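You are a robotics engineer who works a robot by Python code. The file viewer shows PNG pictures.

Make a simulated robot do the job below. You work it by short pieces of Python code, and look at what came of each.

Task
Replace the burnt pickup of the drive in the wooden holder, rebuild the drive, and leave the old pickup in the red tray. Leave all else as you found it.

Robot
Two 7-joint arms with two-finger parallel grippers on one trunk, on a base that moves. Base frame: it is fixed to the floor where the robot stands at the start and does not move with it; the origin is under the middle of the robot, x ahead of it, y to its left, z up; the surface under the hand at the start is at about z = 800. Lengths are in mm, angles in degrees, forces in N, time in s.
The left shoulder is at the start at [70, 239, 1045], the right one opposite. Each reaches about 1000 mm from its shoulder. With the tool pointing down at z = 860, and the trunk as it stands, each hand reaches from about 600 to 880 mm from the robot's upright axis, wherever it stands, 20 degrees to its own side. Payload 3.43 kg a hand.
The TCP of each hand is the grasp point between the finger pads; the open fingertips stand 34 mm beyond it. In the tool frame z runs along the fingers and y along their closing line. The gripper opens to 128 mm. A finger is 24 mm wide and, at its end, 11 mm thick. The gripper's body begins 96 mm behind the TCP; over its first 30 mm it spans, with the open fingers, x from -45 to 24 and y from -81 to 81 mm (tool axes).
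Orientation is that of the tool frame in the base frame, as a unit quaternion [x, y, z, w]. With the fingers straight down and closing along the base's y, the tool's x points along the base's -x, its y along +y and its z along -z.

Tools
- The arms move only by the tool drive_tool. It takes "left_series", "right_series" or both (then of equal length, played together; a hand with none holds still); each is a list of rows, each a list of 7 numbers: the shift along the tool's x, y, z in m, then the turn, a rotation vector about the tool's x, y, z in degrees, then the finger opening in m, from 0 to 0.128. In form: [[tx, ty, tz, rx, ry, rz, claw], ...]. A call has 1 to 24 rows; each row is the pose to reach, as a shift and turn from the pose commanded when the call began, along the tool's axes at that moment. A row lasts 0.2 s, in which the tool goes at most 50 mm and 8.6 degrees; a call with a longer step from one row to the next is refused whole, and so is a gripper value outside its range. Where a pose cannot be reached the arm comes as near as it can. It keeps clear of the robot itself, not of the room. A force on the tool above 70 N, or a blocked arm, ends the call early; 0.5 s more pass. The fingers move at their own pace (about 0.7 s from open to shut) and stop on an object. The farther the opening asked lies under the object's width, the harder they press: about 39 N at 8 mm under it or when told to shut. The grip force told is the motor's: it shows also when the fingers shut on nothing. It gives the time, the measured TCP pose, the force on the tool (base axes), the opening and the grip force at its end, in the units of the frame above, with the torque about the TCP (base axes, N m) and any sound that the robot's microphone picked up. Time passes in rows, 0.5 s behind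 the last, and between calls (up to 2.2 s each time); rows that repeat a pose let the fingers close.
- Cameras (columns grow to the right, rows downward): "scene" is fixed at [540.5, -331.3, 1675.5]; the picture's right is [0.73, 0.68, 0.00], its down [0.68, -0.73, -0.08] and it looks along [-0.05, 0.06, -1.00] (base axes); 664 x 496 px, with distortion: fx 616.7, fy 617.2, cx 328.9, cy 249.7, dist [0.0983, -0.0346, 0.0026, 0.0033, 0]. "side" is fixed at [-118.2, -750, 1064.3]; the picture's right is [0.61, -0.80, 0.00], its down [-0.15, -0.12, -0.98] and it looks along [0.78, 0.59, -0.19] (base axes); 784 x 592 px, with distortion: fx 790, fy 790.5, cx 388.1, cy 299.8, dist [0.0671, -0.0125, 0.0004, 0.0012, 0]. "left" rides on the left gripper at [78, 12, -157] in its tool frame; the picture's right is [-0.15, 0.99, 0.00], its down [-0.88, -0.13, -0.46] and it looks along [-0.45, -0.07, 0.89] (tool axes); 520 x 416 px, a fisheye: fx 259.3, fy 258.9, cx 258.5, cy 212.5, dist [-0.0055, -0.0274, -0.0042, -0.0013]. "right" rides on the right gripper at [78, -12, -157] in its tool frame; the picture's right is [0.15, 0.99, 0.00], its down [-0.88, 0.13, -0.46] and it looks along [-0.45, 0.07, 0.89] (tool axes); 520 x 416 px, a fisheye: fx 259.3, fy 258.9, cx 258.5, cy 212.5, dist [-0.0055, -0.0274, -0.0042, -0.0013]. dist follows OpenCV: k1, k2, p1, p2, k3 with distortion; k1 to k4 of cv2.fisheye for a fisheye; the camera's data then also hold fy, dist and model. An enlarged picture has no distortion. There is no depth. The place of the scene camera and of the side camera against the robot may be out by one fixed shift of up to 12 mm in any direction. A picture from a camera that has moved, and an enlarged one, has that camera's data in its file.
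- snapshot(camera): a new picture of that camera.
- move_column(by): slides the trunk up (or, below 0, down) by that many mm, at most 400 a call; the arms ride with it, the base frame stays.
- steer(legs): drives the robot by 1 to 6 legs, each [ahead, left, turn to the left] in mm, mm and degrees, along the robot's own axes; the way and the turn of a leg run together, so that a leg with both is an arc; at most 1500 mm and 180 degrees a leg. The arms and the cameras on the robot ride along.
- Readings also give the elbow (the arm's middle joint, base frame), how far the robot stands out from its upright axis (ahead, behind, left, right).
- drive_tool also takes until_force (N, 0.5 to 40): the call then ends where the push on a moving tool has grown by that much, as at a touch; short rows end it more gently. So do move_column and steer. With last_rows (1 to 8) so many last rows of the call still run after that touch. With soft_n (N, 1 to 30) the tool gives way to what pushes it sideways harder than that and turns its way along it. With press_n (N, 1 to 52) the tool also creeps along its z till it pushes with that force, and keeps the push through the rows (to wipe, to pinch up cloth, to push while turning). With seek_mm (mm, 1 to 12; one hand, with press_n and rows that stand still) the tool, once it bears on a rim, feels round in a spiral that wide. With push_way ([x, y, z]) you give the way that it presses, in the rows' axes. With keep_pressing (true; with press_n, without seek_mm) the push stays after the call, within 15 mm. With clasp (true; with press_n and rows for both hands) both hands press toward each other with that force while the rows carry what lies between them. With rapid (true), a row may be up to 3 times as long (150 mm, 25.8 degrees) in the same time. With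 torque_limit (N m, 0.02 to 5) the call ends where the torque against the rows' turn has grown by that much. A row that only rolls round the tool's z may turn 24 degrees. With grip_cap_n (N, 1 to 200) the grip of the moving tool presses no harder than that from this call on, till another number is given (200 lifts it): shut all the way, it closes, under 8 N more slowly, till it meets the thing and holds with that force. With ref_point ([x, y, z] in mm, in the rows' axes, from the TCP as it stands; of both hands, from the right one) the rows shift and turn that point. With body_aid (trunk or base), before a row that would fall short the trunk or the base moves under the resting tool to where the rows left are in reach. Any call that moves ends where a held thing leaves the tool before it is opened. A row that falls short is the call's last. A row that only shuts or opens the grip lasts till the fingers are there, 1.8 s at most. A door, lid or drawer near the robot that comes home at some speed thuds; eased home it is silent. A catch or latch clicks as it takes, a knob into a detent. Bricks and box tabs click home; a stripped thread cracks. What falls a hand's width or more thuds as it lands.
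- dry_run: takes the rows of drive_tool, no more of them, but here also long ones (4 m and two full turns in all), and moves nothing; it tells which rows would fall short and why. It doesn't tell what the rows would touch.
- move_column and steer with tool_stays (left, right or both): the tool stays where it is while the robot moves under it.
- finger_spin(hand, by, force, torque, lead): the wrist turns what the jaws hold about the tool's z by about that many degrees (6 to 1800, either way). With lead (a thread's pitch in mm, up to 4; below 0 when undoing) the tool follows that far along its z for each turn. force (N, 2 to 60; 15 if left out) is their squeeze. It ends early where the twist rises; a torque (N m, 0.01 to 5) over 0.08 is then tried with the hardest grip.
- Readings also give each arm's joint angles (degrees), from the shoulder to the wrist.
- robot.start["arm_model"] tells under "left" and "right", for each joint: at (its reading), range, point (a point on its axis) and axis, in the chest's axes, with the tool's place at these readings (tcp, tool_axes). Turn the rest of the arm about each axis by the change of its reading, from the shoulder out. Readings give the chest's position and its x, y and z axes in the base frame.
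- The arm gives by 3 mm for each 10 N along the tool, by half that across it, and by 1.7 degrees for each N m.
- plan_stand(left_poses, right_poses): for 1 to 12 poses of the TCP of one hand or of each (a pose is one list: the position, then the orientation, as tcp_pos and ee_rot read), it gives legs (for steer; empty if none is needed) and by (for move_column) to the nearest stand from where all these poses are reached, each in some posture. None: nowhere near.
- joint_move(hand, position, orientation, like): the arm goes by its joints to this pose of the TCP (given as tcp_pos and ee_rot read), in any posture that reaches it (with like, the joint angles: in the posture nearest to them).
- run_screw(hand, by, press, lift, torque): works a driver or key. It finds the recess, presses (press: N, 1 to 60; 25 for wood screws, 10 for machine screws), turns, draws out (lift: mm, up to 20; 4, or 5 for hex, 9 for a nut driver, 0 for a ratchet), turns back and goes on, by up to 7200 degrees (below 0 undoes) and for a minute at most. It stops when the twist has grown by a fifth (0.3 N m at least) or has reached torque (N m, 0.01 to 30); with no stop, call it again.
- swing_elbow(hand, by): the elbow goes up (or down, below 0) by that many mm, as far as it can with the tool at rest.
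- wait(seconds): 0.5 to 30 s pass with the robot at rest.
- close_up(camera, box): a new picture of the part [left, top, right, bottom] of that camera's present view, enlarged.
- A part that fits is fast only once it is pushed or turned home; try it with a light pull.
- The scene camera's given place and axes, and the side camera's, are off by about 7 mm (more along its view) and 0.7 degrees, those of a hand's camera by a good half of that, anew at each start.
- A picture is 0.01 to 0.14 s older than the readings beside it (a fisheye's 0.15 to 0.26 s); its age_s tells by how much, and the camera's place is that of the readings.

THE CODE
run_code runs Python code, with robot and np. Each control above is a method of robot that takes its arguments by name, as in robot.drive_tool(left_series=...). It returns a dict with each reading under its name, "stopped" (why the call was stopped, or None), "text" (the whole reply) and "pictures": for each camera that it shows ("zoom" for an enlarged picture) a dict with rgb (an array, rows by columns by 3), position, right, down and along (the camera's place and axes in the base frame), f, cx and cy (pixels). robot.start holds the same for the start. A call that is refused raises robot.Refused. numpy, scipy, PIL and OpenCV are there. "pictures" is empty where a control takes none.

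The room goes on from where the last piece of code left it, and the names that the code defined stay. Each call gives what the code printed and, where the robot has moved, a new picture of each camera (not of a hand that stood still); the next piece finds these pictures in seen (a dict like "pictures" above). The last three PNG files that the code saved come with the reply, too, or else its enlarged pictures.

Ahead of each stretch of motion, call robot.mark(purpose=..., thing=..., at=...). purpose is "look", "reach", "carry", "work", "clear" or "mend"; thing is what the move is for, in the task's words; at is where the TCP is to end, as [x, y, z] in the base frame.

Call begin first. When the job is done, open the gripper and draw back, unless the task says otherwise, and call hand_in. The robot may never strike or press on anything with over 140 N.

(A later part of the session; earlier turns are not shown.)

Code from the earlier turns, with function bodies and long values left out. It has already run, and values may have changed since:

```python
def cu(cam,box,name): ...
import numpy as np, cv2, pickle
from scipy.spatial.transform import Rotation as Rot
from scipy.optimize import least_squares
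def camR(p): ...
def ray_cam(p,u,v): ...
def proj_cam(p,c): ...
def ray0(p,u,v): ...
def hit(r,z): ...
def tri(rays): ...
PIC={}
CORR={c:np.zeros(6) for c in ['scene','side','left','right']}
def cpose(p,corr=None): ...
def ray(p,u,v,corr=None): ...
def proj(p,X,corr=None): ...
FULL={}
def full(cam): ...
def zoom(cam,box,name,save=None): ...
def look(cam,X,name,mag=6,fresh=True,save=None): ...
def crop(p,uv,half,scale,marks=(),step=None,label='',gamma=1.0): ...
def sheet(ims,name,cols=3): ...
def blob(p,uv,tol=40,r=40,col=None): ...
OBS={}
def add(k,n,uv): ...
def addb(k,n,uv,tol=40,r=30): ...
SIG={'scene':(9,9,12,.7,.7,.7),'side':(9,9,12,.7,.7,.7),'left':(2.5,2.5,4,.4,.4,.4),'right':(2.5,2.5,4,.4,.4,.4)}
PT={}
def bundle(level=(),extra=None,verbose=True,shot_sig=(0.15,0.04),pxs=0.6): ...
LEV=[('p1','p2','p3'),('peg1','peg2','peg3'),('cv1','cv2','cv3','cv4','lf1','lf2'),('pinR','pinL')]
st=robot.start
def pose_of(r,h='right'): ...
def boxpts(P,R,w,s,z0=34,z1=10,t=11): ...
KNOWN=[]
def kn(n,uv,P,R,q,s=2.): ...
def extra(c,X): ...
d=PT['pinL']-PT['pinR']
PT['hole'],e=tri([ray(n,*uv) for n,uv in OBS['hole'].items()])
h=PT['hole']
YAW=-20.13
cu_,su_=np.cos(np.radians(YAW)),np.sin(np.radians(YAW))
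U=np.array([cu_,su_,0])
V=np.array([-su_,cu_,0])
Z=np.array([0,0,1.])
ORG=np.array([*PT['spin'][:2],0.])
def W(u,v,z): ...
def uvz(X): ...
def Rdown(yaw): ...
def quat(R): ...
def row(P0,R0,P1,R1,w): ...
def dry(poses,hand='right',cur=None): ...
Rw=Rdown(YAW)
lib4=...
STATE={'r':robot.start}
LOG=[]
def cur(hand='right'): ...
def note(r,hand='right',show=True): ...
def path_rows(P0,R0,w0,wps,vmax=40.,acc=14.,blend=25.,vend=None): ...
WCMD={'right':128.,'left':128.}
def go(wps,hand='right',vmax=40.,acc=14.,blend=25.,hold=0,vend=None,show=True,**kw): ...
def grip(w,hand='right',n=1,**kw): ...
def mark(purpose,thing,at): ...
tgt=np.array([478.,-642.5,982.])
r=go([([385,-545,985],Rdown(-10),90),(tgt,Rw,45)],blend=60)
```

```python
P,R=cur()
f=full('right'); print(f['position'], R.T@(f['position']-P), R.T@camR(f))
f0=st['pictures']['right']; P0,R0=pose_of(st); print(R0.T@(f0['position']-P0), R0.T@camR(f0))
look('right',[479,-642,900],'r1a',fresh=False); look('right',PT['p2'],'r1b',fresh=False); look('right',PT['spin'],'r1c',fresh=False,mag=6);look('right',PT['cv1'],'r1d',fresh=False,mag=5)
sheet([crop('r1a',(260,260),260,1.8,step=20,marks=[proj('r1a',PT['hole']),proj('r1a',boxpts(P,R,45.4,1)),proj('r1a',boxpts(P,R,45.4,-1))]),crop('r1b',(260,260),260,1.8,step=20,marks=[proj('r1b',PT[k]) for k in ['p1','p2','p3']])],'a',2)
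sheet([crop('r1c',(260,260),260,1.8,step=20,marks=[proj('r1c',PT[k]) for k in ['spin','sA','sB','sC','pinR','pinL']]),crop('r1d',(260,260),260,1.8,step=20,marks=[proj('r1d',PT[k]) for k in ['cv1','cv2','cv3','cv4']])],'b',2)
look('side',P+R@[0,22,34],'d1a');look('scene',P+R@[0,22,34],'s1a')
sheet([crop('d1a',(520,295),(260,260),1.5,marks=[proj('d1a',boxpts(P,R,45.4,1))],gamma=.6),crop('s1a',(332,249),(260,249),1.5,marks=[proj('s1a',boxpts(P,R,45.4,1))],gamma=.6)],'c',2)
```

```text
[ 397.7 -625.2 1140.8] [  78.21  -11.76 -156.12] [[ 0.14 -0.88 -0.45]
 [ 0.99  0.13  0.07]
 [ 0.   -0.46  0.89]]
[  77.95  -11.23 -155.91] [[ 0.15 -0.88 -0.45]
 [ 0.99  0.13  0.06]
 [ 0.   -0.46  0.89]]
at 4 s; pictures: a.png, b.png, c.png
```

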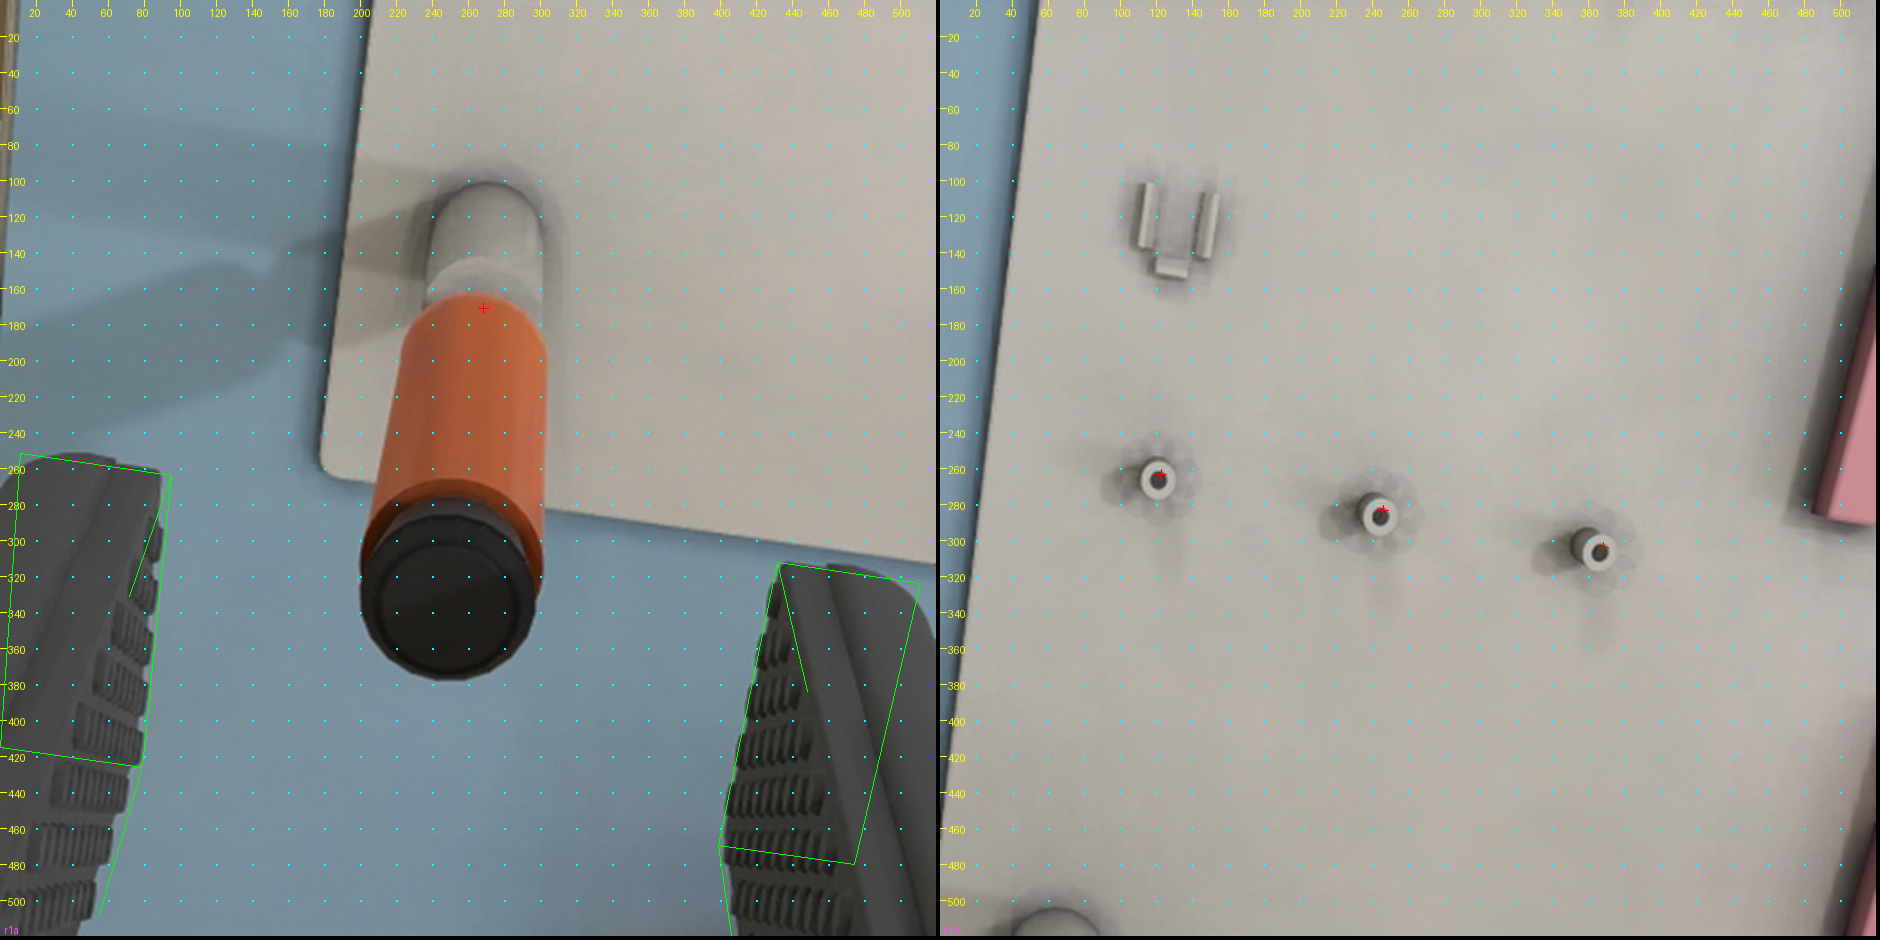

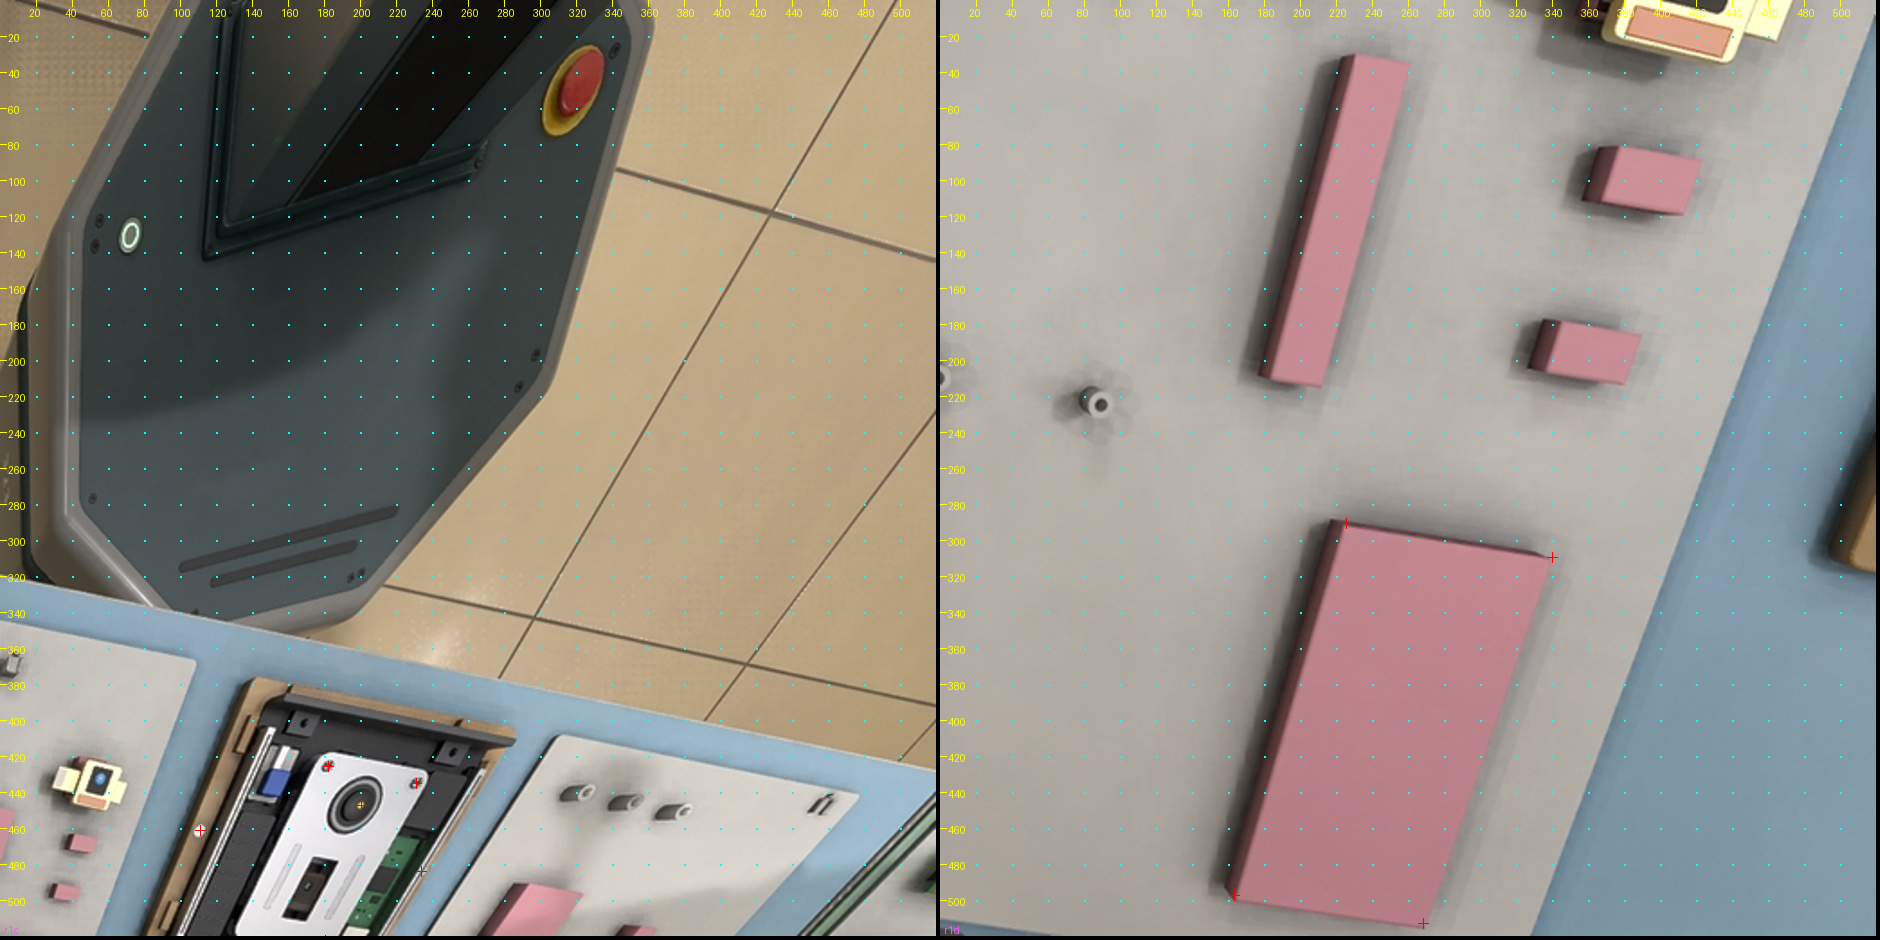

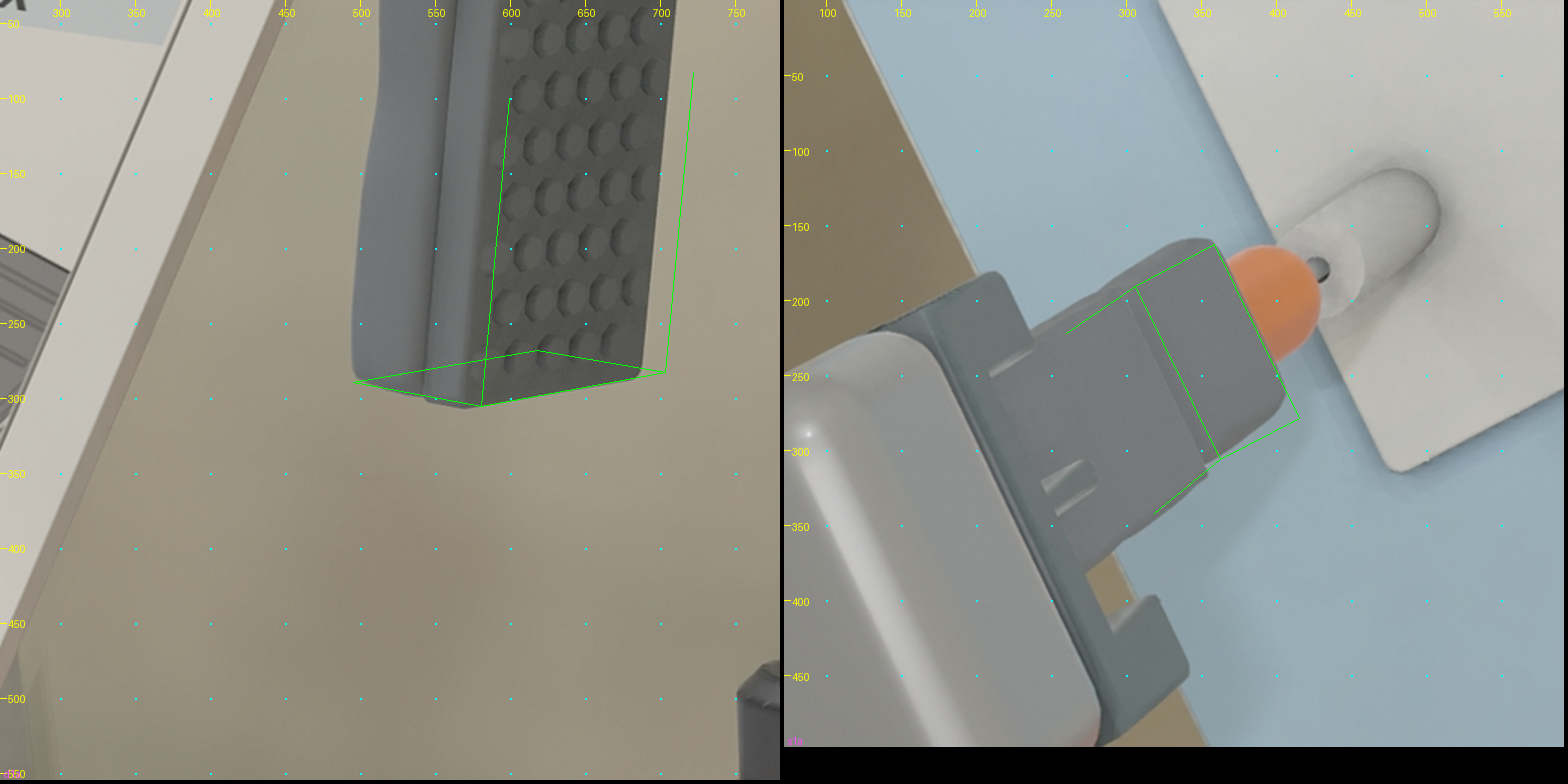

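```python
addb('p1','r1b',(366,306),30,8);addb('p2','r1b',(244,287),30,8);addb('p3','r1b',(121,266),30,8)
add('cv1','r1d',(225,292));add('cv2','r1d',(339.5,311));add('cv3','r1d',(267.5,515.5));add('cv4','r1d',(162.5,500))
addb('spin','r1c',(200,446.5),70,6);addb('pinR','r1c',(110.5,461),50,8)
add('cap','r1a',(248.5,337.5));add('cap','s0h',(191,325.5))
kn('r1a',(90,262),P,R,(12,-22.7,34),3);kn('r1a',(431,311),P,R,(12,22.7,34),3)
kn('d1a',(571,307),P,R,(12,22.7,34),4);kn('d1a',(687,287),P,R,(-12,22.7,34),4)
def extra(c,X):
    a=[(proj(n,Wp,c)-uv)/s for n,uv,Wp,s in KNOWN]
    dd=lambda i,j,L:[(np.linalg.norm(X[i]-X[j])-L)/0.15]
    return np.concatenate(a+[dd('sB','sC',80),dd('sA','sB',50),dd('p1','p3',56),dd('peg1','peg3',60)])
LEV=LEV+[('sA','sB','sC')]
bundle(LEV,extra,shot_sig=(0.4,0.08))
for n,uv,Wp,s in KNOWN: print(n,proj(n,Wp)-uv)
print(uvz(PT['cap']),uvz(PT['hole']))
```

```text
p1 r1b [366.39 306.61] 54
p2 r1b [244.1  286.62] 50
p3 r1b [120.61 266.39] 54
spin r1c [199.55 446.82] 11
pinR r1c [110.25 461.05] 20
scene [ 2.59 -2.89  2.55 -1.15  0.36  0.64] +- [2.54 2.44 0.69 0.16 0.17 0.06]
side [-0.99  1.78  8.9  -0.16  0.33 -0.11] +- [0.6  0.6  0.54 0.05 0.05 0.04]
left [ 0.35 -3.7   1.99  0.1  -0.59  0.03] +- [0.65 0.75 0.5  0.2  0.16 0.09]
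right [ 5.51 -1.71 -0.33 -0.13  0.37 -0.25] +- [0.52 0.55 0.36 0.14 0.13 0.07]
left [ 436.3  -83.6 1155.2] [ 0.28  0.14 -0.44 -0.02  0.02 -0.02]
right [ 231.1 -482.6 1103.5] [ 0.06  0.05 -0.16 -0.03  0.01 -0.  ]
right [ 397.7 -625.2 1140.8] [-0.14 -0.03  0.07  0.02 -0.01 -0.  ]
spin [ 436.42 -337.37  823.06] +- [0.42 0.31 0.27] s0a:0.2 d0a:0.1 l0a:0.2 r0a:0.3 r1c:0.8
pinR [ 433.49 -409.49  808.18] +- [0.42 0.27 0.27] s0a:0.3 d0a:0.1 r0d:0.3 r1c:0.7
pinL [ 480.88 -280.31  808.17] +- [0.44 0.34 0.3 ] s0a:0.1 l0a:0.1
p1 [ 442.43 -564.82  812.53] +- [0.44 0.25 0.27] s0c:0.4 d0d:0.2 r0c:0.3 r1b:0.1
p2 [ 432.78 -591.08  812.55] +- [0.45 0.25 0.27] s0c:0.3 d0d:0.2 r0c:0.5 r1b:0.1
p3 [ 423.16 -617.3   812.59] +- [0.46 0.26 0.27] s0c:0.0 d0d:0.1 r1b:0.3
peg1 [ 456.16 -208.66  812.55] +- [0.44 0.35 0.28] s0f:0.2 d0f:0.2 l0c:0.4
peg2 [ 466.44 -180.56  812.52] +- [0.44 0.36 0.29] s0f:0.5 d0f:0.3 l0c:0.8
peg3 [ 476.78 -152.44  812.52] +- [0.45 0.37 0.29] s0f:0.6 d0f:0.3 l0c:0.8
cv1 [ 470.9  -525.19  810.49] +- [0.45 0.25 0.29] s0d:0.5 d0c:0.8 r0c:0.8 r1d:0.7
cv2 [ 483.95 -489.8   810.32] +- [0.45 0.26 0.29] s0d:0.4 d0c:0.3 r0c:0.4 r1d:0.1
cv3 [ 548.97 -513.92  810.34] +- [0.5  0.29 0.31] s0d:0.1 d0c:0.4 r1d:0.7
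cv4 [ 535.98 -549.35  810.4 ] +- [0.5  0.28 0.3 ] s0d:0.9 d0c:0.5 r1d:0.3
lf1 [ 500.01 -220.36  810.42] +- [0.45 0.35 0.29] s0f:1.1 d0f:0.8 l0c:0.2
lf2 [ 512.14 -186.67  810.29] +- [0.47 0.37 0.3 ] s0f:0.2 d0f:1.0 l0c:2.0
sA [ 414.73 -356.    820.34] +- [0.41 0.3  0.27] s0a:0.3 d0a:0.5 l0a:0.2 r0a:0.3
sB [ 431.89 -309.12  820.33] +- [0.42 0.31 0.27] s0a:0.3 d0a:0.3 l0a:0.0
sC [ 506.81 -336.74  820.24] +- [0.43 0.31 0.28] s0a:0.4 d0a:0.4 l0a:0.3
hole [ 480.27 -642.85  839.63] +- [0.49 0.29 0.27] s0h:0.2 d0g:0.1
cap [ 477.94 -643.32  933.17] +- [0.51 0.34 0.93] r1a:0.1 s0h:0.1
rms px 0.359409428029292
f_d1 [-0.05  0.8 ]
f_d1 [ 3.37 -4.22]
f_d-1 [-4.49 -2.89]
f_r1 [ 0.49 -2.76]
f_r1 [-1.56  1.4 ]
f_r-1 [ 0.23 -1.63]
f_r-1 [0.04 1.53]
g_l1 [-1.25 -1.4 ]
g_l1 [-2.58  2.73]
g_l-1 [ 0.39 -1.73]
g_l-1 [ 2.42 -0.1 ]
g_d1 [1.49 1.36]
g_d1 [-1.05 -0.12]
g_d-1 [-6.63  4.74]
r1a [3.9  1.38]
r1a [-0.8   0.75]
d1a [0.42 0.39]
d1a [ 6.28 -1.7 ]
[ 144.7  -272.99  933.17] [ 146.72 -271.75  839.63]
at 4 s; pictures: none, as the robot has not moved
```

```python
ORG=np.array([*PT['spin'][:2],0.])
ax=PT['hole']-PT['cap']; ax/=np.linalg.norm(ax)
def tilt_to(R,zdir):
    z=R[:,2]; c=np.cross(z,zdir); a=np.arcsin(np.linalg.norm(c))
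    return Rot.from_rotvec(c/max(np.linalg.norm(c),1e-12)*a).as_matrix()@R
Rd=tilt_to(Rw,ax)
Pd=PT['cap']+ax*34
print(Pd)
r=go([(PT['cap']-ax*35,Rd,34),(Pd,Rd,28)],vmax=30,blend=10)
```

```text
[ 478.79 -643.15  899.18]
t5.1 P [ 479.7 -644.   897.3] uvz [ 146.16 -273.    897.3 ] rot(u,v,z) [ 0.8  -1.25  0.21] w 29.0 gf 0.1 F [0.2, -0.1, 1.0] T [0.01, -0.06, 0.02] | stop: None ["right joints allow a turn about the tool's z of: [360.0, -20.0]"]
at 5 s; pictures: scene, right, side
```

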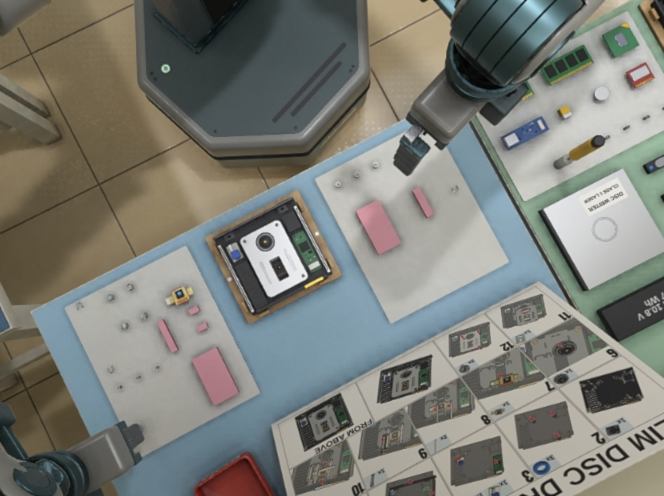

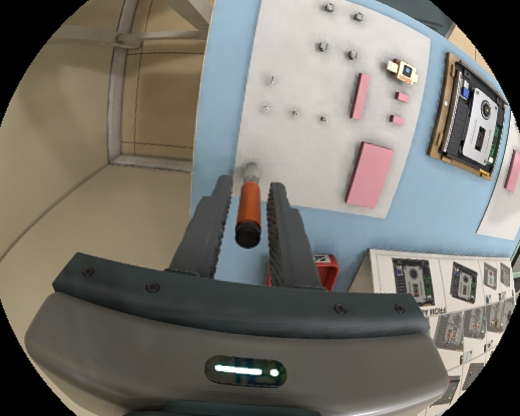

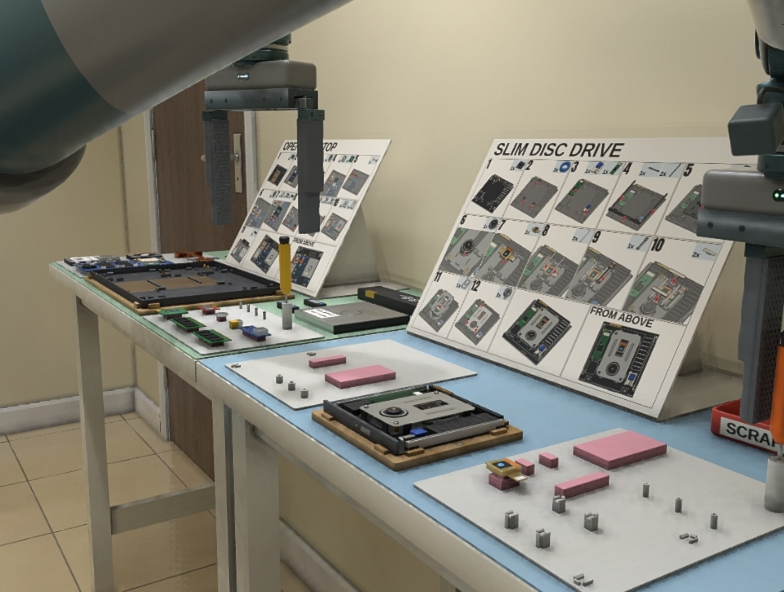

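```python
s=robot.snapshot(camera='right'); print(s['text']); print(s.keys())
f=s['pictures']['right']; P,R=cur(); print(f['position'], R.T@(f['position']-P), seen['right']['position'], r['pictures']['right']['position'] if 'right' in r['pictures'] else None)
look('right',PT['cap']+ax*50,'r2a',mag=4); look('right',PT['p2'],'r2b',fresh=False)
crop('r2a',(260,260),260,2,step=20,marks=[proj('r2a',PT['hole']),proj('r2a',PT['cap']),proj('r2a',boxpts(P,R,29,1)),proj('r2a',boxpts(P,R,29,-1)),proj('r2a',[P+R@[0,0,-34],P+R@[0,0,60]])]).save('a.png')
for k in ['p1','p2','p3']:
    uv=proj('r2b',PT[k]); print(k,uv,blob('r2b',uv,35,10))
```

```text
taken
dict_keys(['stopped', 'text', 'taken', 'pictures'])
[ 397.6 -629.3 1050.8] [  78.81  -11.99 -155.45] [ 397.6 -629.3 1050.8] None
p1 [405.66 312.09] (array([402.74, 308.52]), 117)
p2 [241.59 284.07] (array([240.13, 280.43]), 110)
p3 [ 74.07 255.53] (array([ 74.56, 252.87]), 112)
at 5 s; pictures: a.png
```

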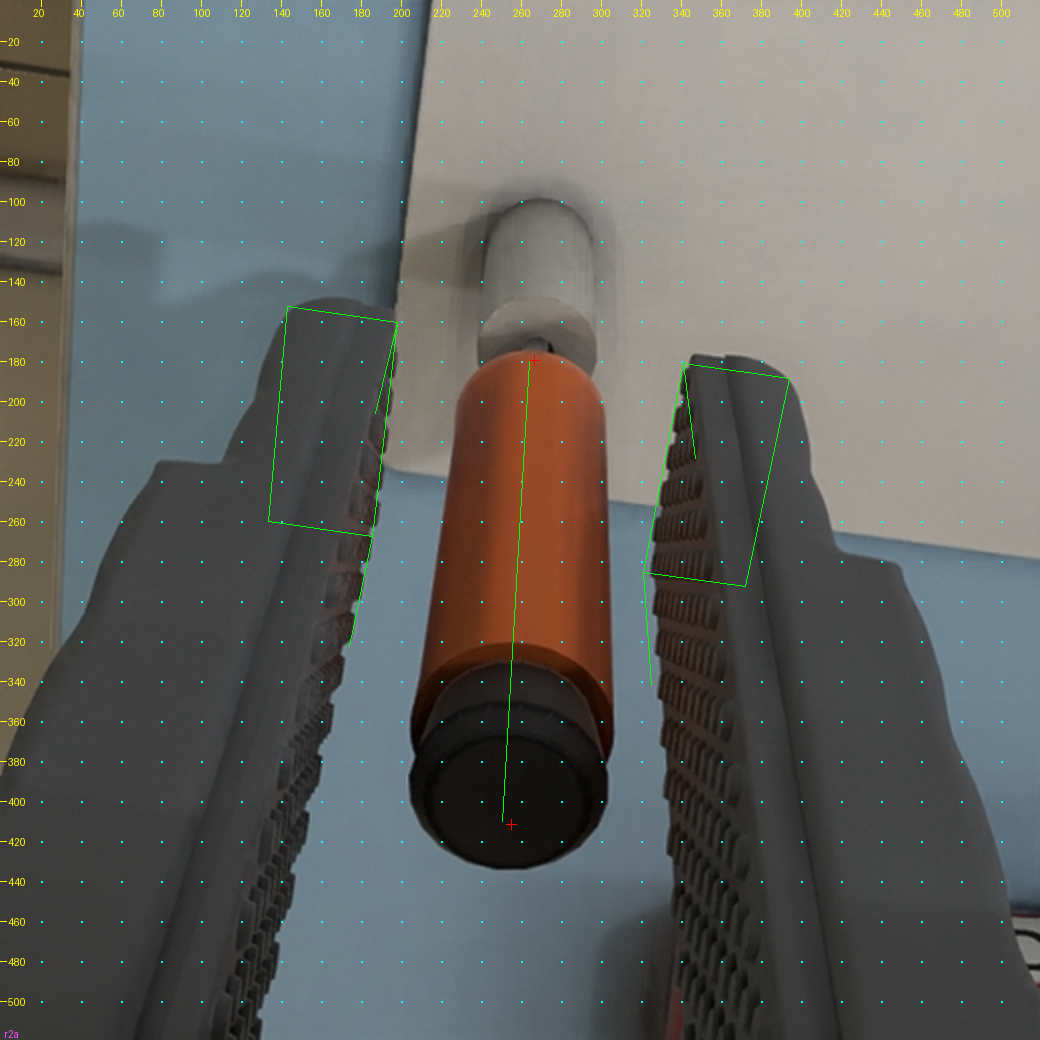

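```python
np.set_printoptions(precision=4)
for (Pp,Rr),ff in [(pose_of(st),st['pictures']['right']),((LOG[0][1],LOG[0][2]),PIC['r1a']),((LOG[1][1],LOG[1][2]),PIC['r2a']),(pose_of(st,'left'),st['pictures']['left'])]:
    print((Rr.T@camR(ff)).T.ravel(), Rr.T@(ff['position']-Pp))
r=note(robot.wait(seconds=0.5)); P,R=cur(); f=full('right'); print(f['position'],(R.T@camR(f)).T.ravel(),R.T@(f['position']-P))
Pl,Rl=cur('left'); f=full('left'); print(Pl,f['position'],(Rl.T@camR(f)).T.ravel(),Rl.T@(f['position']-Pl))
np.set_printoptions(precision=2)
```

```text
[ 0.1463  0.9892  0.0032 -0.879   0.1314 -0.4584 -0.4539  0.0643  0.8887] [  77.9472  -11.2326 -155.9124]
[ 0.1449  0.9895  0.0001 -0.8801  0.1289 -0.457  -0.4522  0.0661  0.8895] [  78.2142  -11.7577 -156.1223]
[ 0.1464  0.9892 -0.0026 -0.8803  0.1291 -0.4566 -0.4513  0.0691  0.8897] [  78.8116  -11.9934 -155.4466]
[-0.146   0.9893  0.0013 -0.8791 -0.1291 -0.4589 -0.4538 -0.0681  0.8885] [  78.9321   11.7161 -157.8624]
t5.6 P [ 479.6 -643.9  897.3] uvz [ 146.0311 -272.944   897.3   ] rot(u,v,z) [ 0.8044 -1.2536  0.207 ] w 29.0 gf 0.1 F [1.0, -0.3, 0.1] T [0.0, 0.02, 0.06] | stop: None []
[ 397.6 -629.2 1050.8] [ 0.1465  0.9892 -0.0028 -0.8803  0.1291 -0.4564 -0.4512  0.0693  0.8897] [  78.7176  -11.9593 -155.4441]
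[514.7 -94.8 997.1] [ 436.5  -83.5 1155.5] [-0.1459  0.9893  0.0005 -0.8795 -0.1295 -0.4579 -0.4529 -0.0673  0.889 ] [  78.8329   11.6165 -158.063 ]
at 6 s; pictures: scene, side
```

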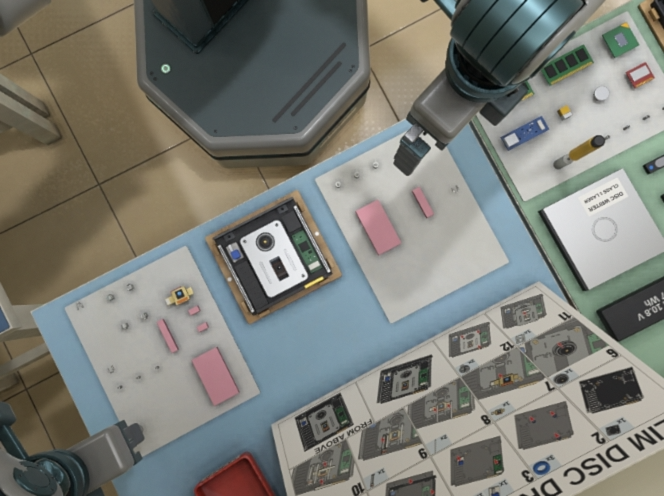

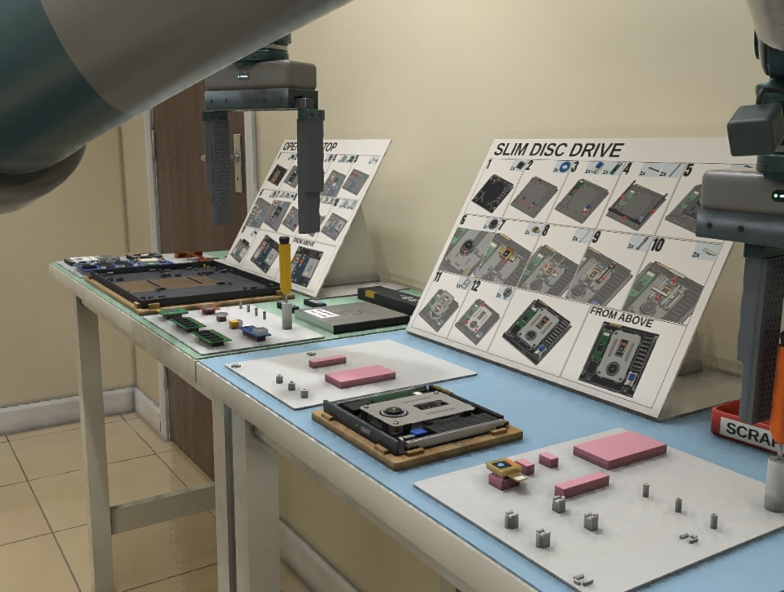

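```python
lib5=r'''
def _orth(M):
    u,s,vt=np.linalg.svd(M); return u@vt
MOUNT={'right':(np.array([78.4,-11.6,-157.]),_orth(np.array([[0.146,0.9893,0],[-0.8796,0.1298,-0.4577],[-0.4528,0.0668,0.8891]]).T)),
       'left':(np.array([78.4,11.6,-157.]),_orth(np.array([[-0.146,0.9893,0],[-0.8796,-0.1298,-0.4577],[-0.4528,-0.0668,0.8891]]).T))}
DELTA={}
def ex(rv): return Rot.from_rotvec(np.radians(rv)).as_matrix()
def skey(p): return p.get('shot') or (p['cam'],tuple(np.round(p['position'],1)))
def tool_of(p,delta=None):
    if isinstance(p,str): p=PIC[p]
    m,Rm=MOUNT[p['cam']]; Rt=camR(p)@Rm.T; Pt=np.array(p['position'],float)-Rt@m
    d=(DELTA if delta is None else delta).get(skey(p),np.zeros(6))
    return Pt+Rt@d[:3],Rt@ex(d[3:])
def cpose(p,corr=None,delta=None):
    c=(corr or CORR)[p['cam']]
    if p['cam'] in MOUNT:
        Pt,Rt=tool_of(p,delta); m,Rm=MOUNT[p['cam']]; o=Pt+Rt@m; R=Rt@Rm
    else: R=camR(p); o=np.array(p['position'],float)
    return o+R@c[:3], R@ex(c[3:6])
def proj(p,X,corr=None,delta=None):
    if isinstance(p,str): p=PIC[p]
    o,R=cpose(p,corr,delta); X=np.array(X,float)
    r=proj_cam(p,(np.atleast_2d(X)-o)@R)
    return r[0] if X.ndim==1 else r
TOOLOBS=[]  # (picture, uv, hand picture of the same moment, tool point, sigma)
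DIST=[('sB','sC',80),('sA','sB',50),('p1','p3',56),('peg1','peg3',60)]
def bundle(level=(),verbose=True,shot_sig=(0.7,0.12),pxs=0.5,dist_sig=0.15):
    keys=[k for k in OBS if len(OBS[k])>=2]; cams=list(CORR)
    names=sorted({n for k in keys for n in OBS[k]}|{t[0] for t in TOOLOBS}|{t[2] for t in TOOLOBS})
    rep={}
    for n in names: rep.setdefault(skey(PIC[n]) if PIC[n]['cam'] in MOUNT else PIC[n]['cam'],PIC[n])
    views=list(rep); shots=[v for v in views if not isinstance(v,str)]; ns=len(shots)
    X0=np.array([tri([ray(n,*uv) for n,uv in OBS[k].items()])[0] for k in keys])
    def ent(n,uv,s):
        p=PIC[n]; d=ray_cam(p,*uv); e1=np.cross([0,1,0],d);e1/=np.linalg.norm(e1);e2=np.cross(d,e1)
        return views.index(skey(p) if p['cam'] in MOUNT else p['cam']),np.array([e1,e2])*p['f']/d[2]/s
    rows=[(i,*ent(n,uv,pxs),k,n) for i,k in enumerate(keys) for n,uv in OBS[k].items()]
    rows+=[(len(keys)+j,*ent(t[0],t[1],t[4]),'tool',t[0]) for j,t in enumerate(TOOLOBS)]
    I=np.array([r[0] for r in rows]);Vi=np.array([r[1] for r in rows]);E=np.array([r[2] for r in rows])
    sg=np.array([SIG[c] for c in cams],float); ss=np.array([shot_sig[0]]*3+[shot_sig[1]]*3)
    base={}
    for v in views:
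        p=rep[v]; base[v]=tool_of(p,{}) if p['cam'] in MOUNT else (np.array(p['position'],float),camR(p))
    BP=np.array([base[v][0] for v in views]);BR=np.array([base[v][1] for v in views])
    MP=np.array([MOUNT[rep[v]['cam']][0] if not isinstance(v,str) else np.zeros(3) for v in views]);MR=np.array([MOUNT[rep[v]['cam']][1] if not isinstance(v,str) else np.eye(3) for v in views])
    ci=np.array([cams.index(rep[v]['cam']) for v in views]); si=np.array([shots.index(v) if v in shots else ns for v in views])
    tv=np.array([views.index(skey(PIC[t[2]])) for t in TOOLOBS]); tq=np.array([t[3] for t in TOOLOBS],float)
    mv=lambda A,b:np.einsum('nij,nj->ni',A,b)
    def unpack(x): return x[:24].reshape(4,6),x[24:24+6*ns].reshape(ns,6),x[24+6*ns:].reshape(-1,3)
    def res(x):
        c,s,X=unpack(x); d=np.vstack([s,np.zeros(6)])[si]; cc=c[ci]
        Pt=BP+mv(BR,d[:,:3]); Rt=BR@ex(d[:,3:]); R=Rt@MR; o=Pt+mv(Rt,MP)+mv(R,cc[:,:3]); R=R@ex(cc[:,3:])
        XX=np.vstack([X,Pt[tv]+mv(Rt[tv],tq)])
        v=np.einsum('nji,nj->ni',R[Vi],XX[I]-o[Vi]); v/=np.linalg.norm(v,axis=1)[:,None]
        out=[mv(E,v).ravel(),(c/sg).ravel(),(s/ss).ravel()]
        for g in level:
            z=X[[keys.index(k) for k in g],2]; out.append((z-z.mean())/0.1)
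        out.append([(np.linalg.norm(X[keys.index(i)]-X[keys.index(j)])-L)/dist_sig for i,j,L in DIST])
        return np.concatenate(out)
    x0=np.r_[np.array([CORR[c] for c in cams]).ravel(),np.array([DELTA.get(s,np.zeros(6)) for s in shots]).ravel(),X0.ravel()]
    sol=least_squares(res,x0,loss='soft_l1',f_scale=2.5,x_scale='jac')
    c,s,X=unpack(sol.x)
    for i,cn in enumerate(cams): CORR[cn]=c[i].copy()
    for sh,v in zip(shots,s): DELTA[sh]=v.copy()
    for k,x in zip(keys,X): PT[k]=x.copy()
    cov=np.linalg.pinv(sol.jac.T@sol.jac); cs,ssd,Xs=unpack(np.sqrt(np.diag(cov)))
    r=res(sol.x)[:2*len(rows)].reshape(-1,2)
    if verbose:
        for i,cn in enumerate(cams): print(cn,c[i],'+-',cs[i])
        for sh,v,e in zip(shots,s,ssd): print(sh[0],np.array(sh[1]),v,'+-',e)
        if verbose>1:
            for i,k in enumerate(keys): print(k,X[i],' '.join('%s:%.1f'%(rows[j][4],np.linalg.norm(r[j])*pxs) for j in range(len(rows)) if rows[j][0]==i))
            print('tool',' '.join('%s:%.1f'%(rows[j][4],np.linalg.norm(r[j])) for j in range(len(rows)) if rows[j][3]=='tool'))
    print('rms (sigmas)',np.sqrt((r**2).mean()))
'''
open('lib5.py','w').write(lib5); exec(lib5)
def to(n,uv,hp,q,s=2.): TOOLOBS.append((n,np.array(uv,float),hp,q,s))
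to('f_d1',(403,425),'f_r1',(12,64,34),4);to('f_d1',(527,388),'f_r1',(-12,64,34),4);to('f_d-1',(377,443),'f_r1',(12,-64,34),4)
to('f_r1',(184,171),'f_r1',(12,64,34));to('f_r1',(143,306),'f_r1',(-12,64,34));to('f_r-1',(297,190),'f_r1',(12,-64,34));to('f_r-1',(298,333),'f_r1',(-12,-64,34))
to('g_l1',(204,211),'g_l1',(12,64,34));to('g_l1',(206,353),'g_l1',(-12,64,34));to('g_l-1',(301,194),'g_l1',(12,-64,34));to('g_l-1',(343,331),'g_l1',(-12,-64,34))
to('g_d1',(378,357),'g_l1',(12,64,34),4);to('g_d1',(474,349),'g_l1',(-12,64,34),4);to('g_d-1',(364,357),'g_l1',(12,-64,34),4)
to('r1a',(90,262),'r1a',(12,-22.7,34),3);to('r1a',(431,311),'r1a',(12,22.7,34),3)
to('d1a',(571,307),'r1a',(12,22.7,34),4);to('d1a',(687,287),'r1a',(-12,22.7,34),4)
full('right')
look('right',PT['p2'],'r2b',fresh=False);look('right',PT['cap']+ax*40,'r2a',fresh=False);look('right',(PT['cv1']+PT['cv3'])/2,'r2c',fresh=False,mag=5)
f=FULL['right']; u,v=proj(f,PT['spin']); zoom('right',[u-43,v-30,u+25,v+50],'r2d')
for k in ['p1','p2','p3']: addb(k,'r2b',proj('r2b',PT[k])+[-1,-3],35,10)
Pt,Rt=tool_of('r2a')
sheet([crop('r2a',(260,260),260,1.8,step=20,marks=[proj('r2a',PT['cap']),proj('r2a',boxpts(Pt,Rt,29,1)),proj('r2a',boxpts(Pt,Rt,29,-1))],gamma=.6),crop('r2c',(260,260),260,1.8,step=20,marks=[proj('r2c',PT[k]) for k in ['cv1','cv2','cv3','cv4']])],'a',2)
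crop('r2d',(260,260),260,1.8,step=20,marks=[proj('r2d',PT[k]) for k in ['spin','sA','sB','sC','pinR']]).save('b.png')
```

```text
p1 r2b [402. 311.] 103
p2 r2b [239.36 282.98] 123
p3 r2b [ 71.86 251.79] 42
at 6 s; pictures: a.png, b.png
```

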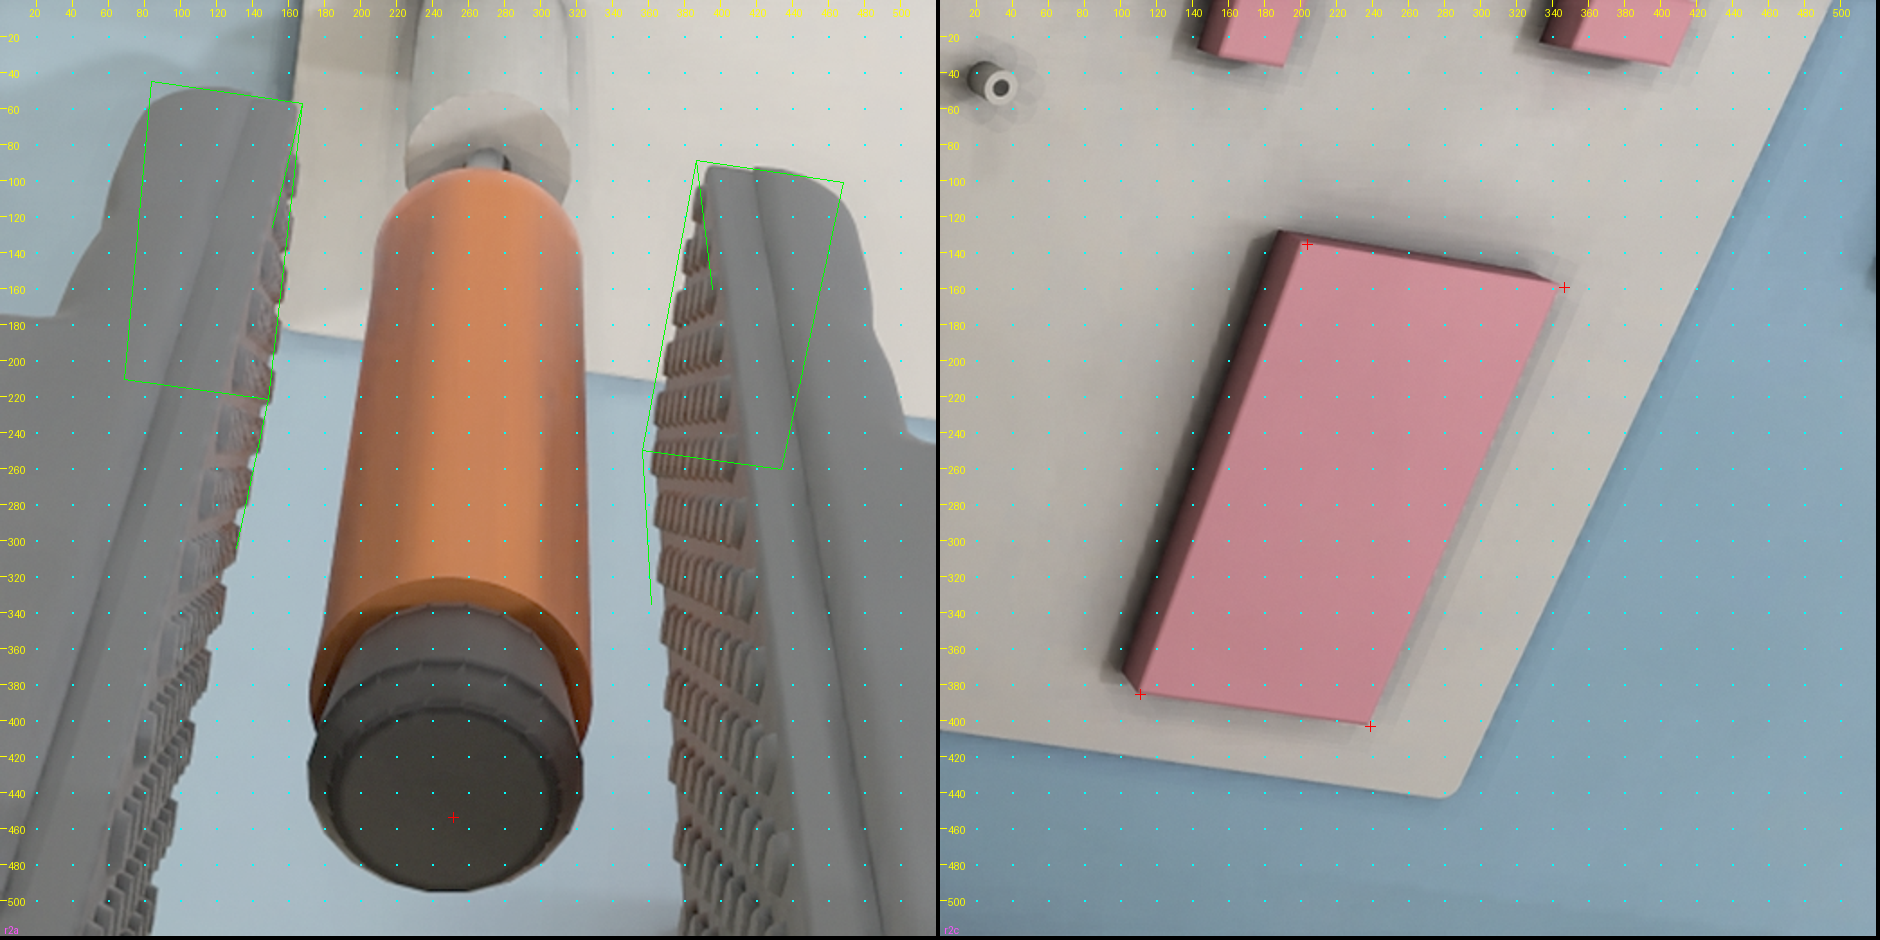

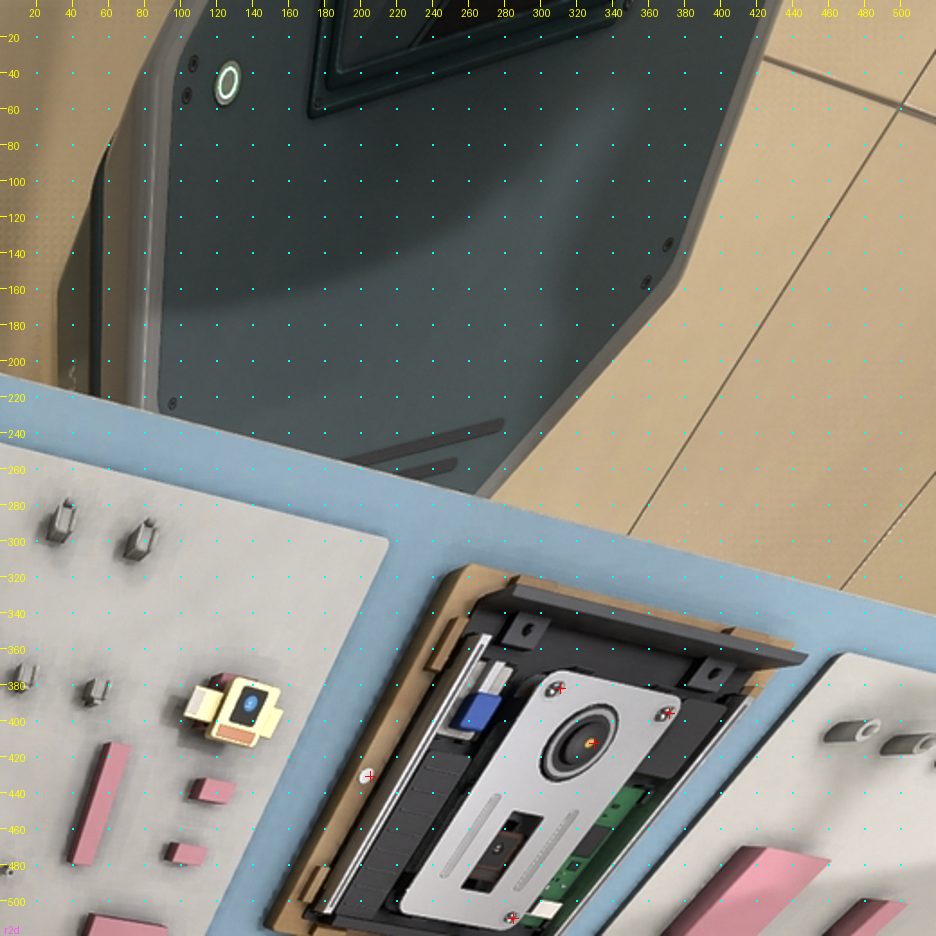

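```python
def spot(p,uv,kind,rad,search=10):
    # centroid of a dark / white / gold round spot near uv
    if isinstance(p,str): p=PIC[p]
    a=p['rgb'].astype(np.float32)
    g={'dark':-a.mean(2),'white':a.min(2),'gold':a[...,0]-a[...,2],'blue':a[...,2]-a[...,0]}[kind]
    dog=cv2.GaussianBlur(g,(0,0),max(rad*.6,.8))-cv2.GaussianBlur(g,(0,0),rad*1.3)
    yy,xx=np.mgrid[:g.shape[0],:g.shape[1]]
    dog[(xx-uv[0])**2+(yy-uv[1])**2>search**2]=-1e9
    v,u=np.unravel_index(dog.argmax(),dog.shape)
    gs=cv2.GaussianBlur(g,(0,0),0.6); rr=np.hypot(xx-u,yy-v)
    hi=np.median(gs[rr<=max(rad*.4,1)]); lo=np.median(gs[(rr>rad*1.3)&(rr<rad*1.7)])
    m=((gs>(hi+lo)/2)&(rr<rad*2)).astype(np.uint8)
    n,l=cv2.connectedComponents(m); mm=cv2.dilate((l==l[v,u]).astype(np.uint8),np.ones((3,3)))>0
    w=np.clip((gs-lo)/(hi-lo)*2-.5,0,1)*mm
    return np.array([(xx*w).sum(),(yy*w).sum()])/w.sum(), np.sqrt(w.sum()/np.pi)
for k in ['p1','p2','p3']:
    for n,rad in [('r2b',6),('r1b',4.3),('s0c',4.5),('r0c',3.3)]:
        if n in OBS[k]:
            c,a=spot(n,OBS[k][n],'dark',rad,6); print(k,n,c,OBS[k][n],a); add(k,n,c)
add('cv1','r2c',(199.5,133.5));add('cv2','r2c',(342.5,157.5));add('cv3','r2c',(237.5,402));add('cv4','r2c',(109.5,383.5))
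add('spin','r2d',spot('r2d',(327,412),'gold',2.5,4)[0]);add('pinR','r2d',spot('r2d',(203,430),'white',4,4)[0])
add('cap','r2a',(246,444))
TOOLOBS[:]=[(n,uv,hp,(q[0],q[1]+np.sign(q[1])*0.5,q[2]),s) for n,uv,hp,q,s in TOOLOBS]
to('r2a',(164,57),'r2a',(12,-15,34),2);to('r2a',(391,90.5),'r2a',(12,15,34),2)
bundle(LEV,verbose=2)
Pt,Rt=tool_of('r2a'); print(Pt,cur()[0])
for k in ['cap','hole']: print(k,Rt.T@(PT[k]-Pt))
```

```text
p1 r2b [402.   310.76] [402. 311.] 6.4480805
p1 r1b [366.19 306.62] [366.39 306.61] 4.8136015
p1 s0c [332.24 199.3 ] [332.53 199.43] 4.563448
p1 r0c [227.93 291.13] [228. 291.] 3.6098976
p2 r2b [239.22 282.93] [239.36 282.98] 6.602479
p2 r1b [244.23 286.6 ] [244.1  286.62] 4.770723
p2 s0c [222.57 256.6 ] [222.5 256.5] 4.5026674
p2 r0c [122.34 246.31] [122.17 246.31] 3.7309248
p3 r2b [ 72.96 254.47] [ 71.86 251.79] 6.63138
p3 r1b [120.9  266.38] [120.61 266.39] 4.849579
p3 s0c [112.58 314.08] [112.75 314.  ] 4.5456085
scene [ 1.78  0.12  1.95 -0.94  0.39  0.62] +- [2.17 1.98 0.86 0.13 0.14 0.08]
side [-0.07  3.87  8.15 -0.04  0.25 -0.15] +- [0.97 0.83 0.74 0.06 0.08 0.05]
left [-1.08 -3.43 -0.39  0.09 -0.29  0.09] +- [0.66 0.69 0.49 0.18 0.16 0.1 ]
right [ 5.63 -1.18 -0.57  0.    0.28 -0.29] +- [0.44 0.48 0.34 0.13 0.11 0.08]
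right [ 231.1 -482.6 1103.5] [ 0.22  0.04  0.32 -0.07 -0.06  0.01] +- [0.44 0.46 0.45 0.09 0.1  0.08]
left [ 436.3  -83.6 1155.2] [-0.08  0.35  0.35  0.03 -0.01 -0.01] +- [0.59 0.56 0.5  0.11 0.11 0.1 ]
right [ 397.7 -625.2 1140.8] [-0.13 -0.44  0.14 -0.04 -0.01 -0.04] +- [0.44 0.43 0.44 0.08 0.09 0.07]
right [ 397.6 -629.2 1050.8] [-0.13  0.1  -0.93  0.07  0.08  0.02] +- [0.43 0.42 0.48 0.09 0.09 0.07]
spin [ 436.04 -337.69  822.49] s0a:0.2 d0a:0.1 l0a:0.1 r0a:0.2 r1c:0.6 r2d:0.2
pinR [ 433.13 -409.85  807.59] s0a:0.2 d0a:0.1 r0d:0.5 r1c:0.5 r2d:0.4
pinL [ 480.52 -280.49  807.6 ] s0a:0.0 l0a:0.0
p1 [ 442.17 -565.24  811.9 ] s0c:0.5 d0d:0.2 r0c:0.3 r1b:0.2 r2b:0.4
p2 [ 432.55 -591.5   811.88] s0c:0.3 d0d:0.3 r0c:0.5 r1b:0.2 r2b:0.3
p3 [ 422.91 -617.74  811.91] s0c:0.0 d0d:0.1 r1b:0.0 r2b:0.2
peg1 [ 455.74 -208.73  812.09] s0f:0.3 d0f:0.0 l0c:0.2
peg2 [ 466.02 -180.59  812.06] s0f:0.6 d0f:0.3 l0c:0.7
peg3 [ 476.35 -152.42  812.08] s0f:0.6 d0f:0.2 l0c:0.5
cv1 [ 470.54 -525.61  809.97] s0d:0.9 d0c:0.7 r0c:0.8 r1d:0.9 r2c:0.9
cv2 [ 483.62 -490.17  809.78] s0d:0.7 d0c:0.3 r0c:0.5 r1d:0.4 r2c:0.7
cv3 [ 548.81 -514.13  809.88] s0d:0.5 d0c:0.5 r1d:0.8 r2c:0.8
cv4 [ 535.77 -549.62  809.93] s0d:0.9 d0c:0.4 r1d:0.5 r2c:0.1
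lf1 [ 499.67 -220.42  809.99] s0f:1.2 d0f:0.9 l0c:0.0
lf2 [ 511.81 -186.64  809.85] s0f:0.2 d0f:0.8 l0c:1.8
sA [ 414.34 -356.34  819.76] s0a:0.2 d0a:0.2 l0a:0.2 r0a:0.2
sB [ 431.49 -309.43  819.79] s0a:0.2 d0a:0.2 l0a:0.1
sC [ 506.5  -336.94  819.74] s0a:0.1 d0a:0.2 l0a:0.2
hole [ 480.13 -643.22  838.97] s0h:0.4 d0g:0.2
cap [ 478.03 -643.86  932.9 ] r1a:0.2 s0h:0.2 r2a:0.2
tool f_d1:0.7 f_d1:0.8 f_d-1:0.6 f_r1:0.7 f_r1:1.2 f_r-1:0.2 f_r-1:1.3 g_l1:0.7 g_l1:1.3 g_l-1:0.4 g_l-1:0.8 g_d1:0.7 g_d1:1.0 g_d-1:1.0 r1a:0.6 r1a:0.6 d1a:0.7 d1a:1.3 r2a:0.9 r2a:0.6
rms (sigmas) 0.6843103146924705
[ 479.23 -643.56  896.56] [ 479.6 -643.9  897.3]
cap [  0.35  -0.13 -36.36]
hole [ 0.35 -0.26 57.6 ]
at 6 s; pictures: none, as the robot has not moved
```

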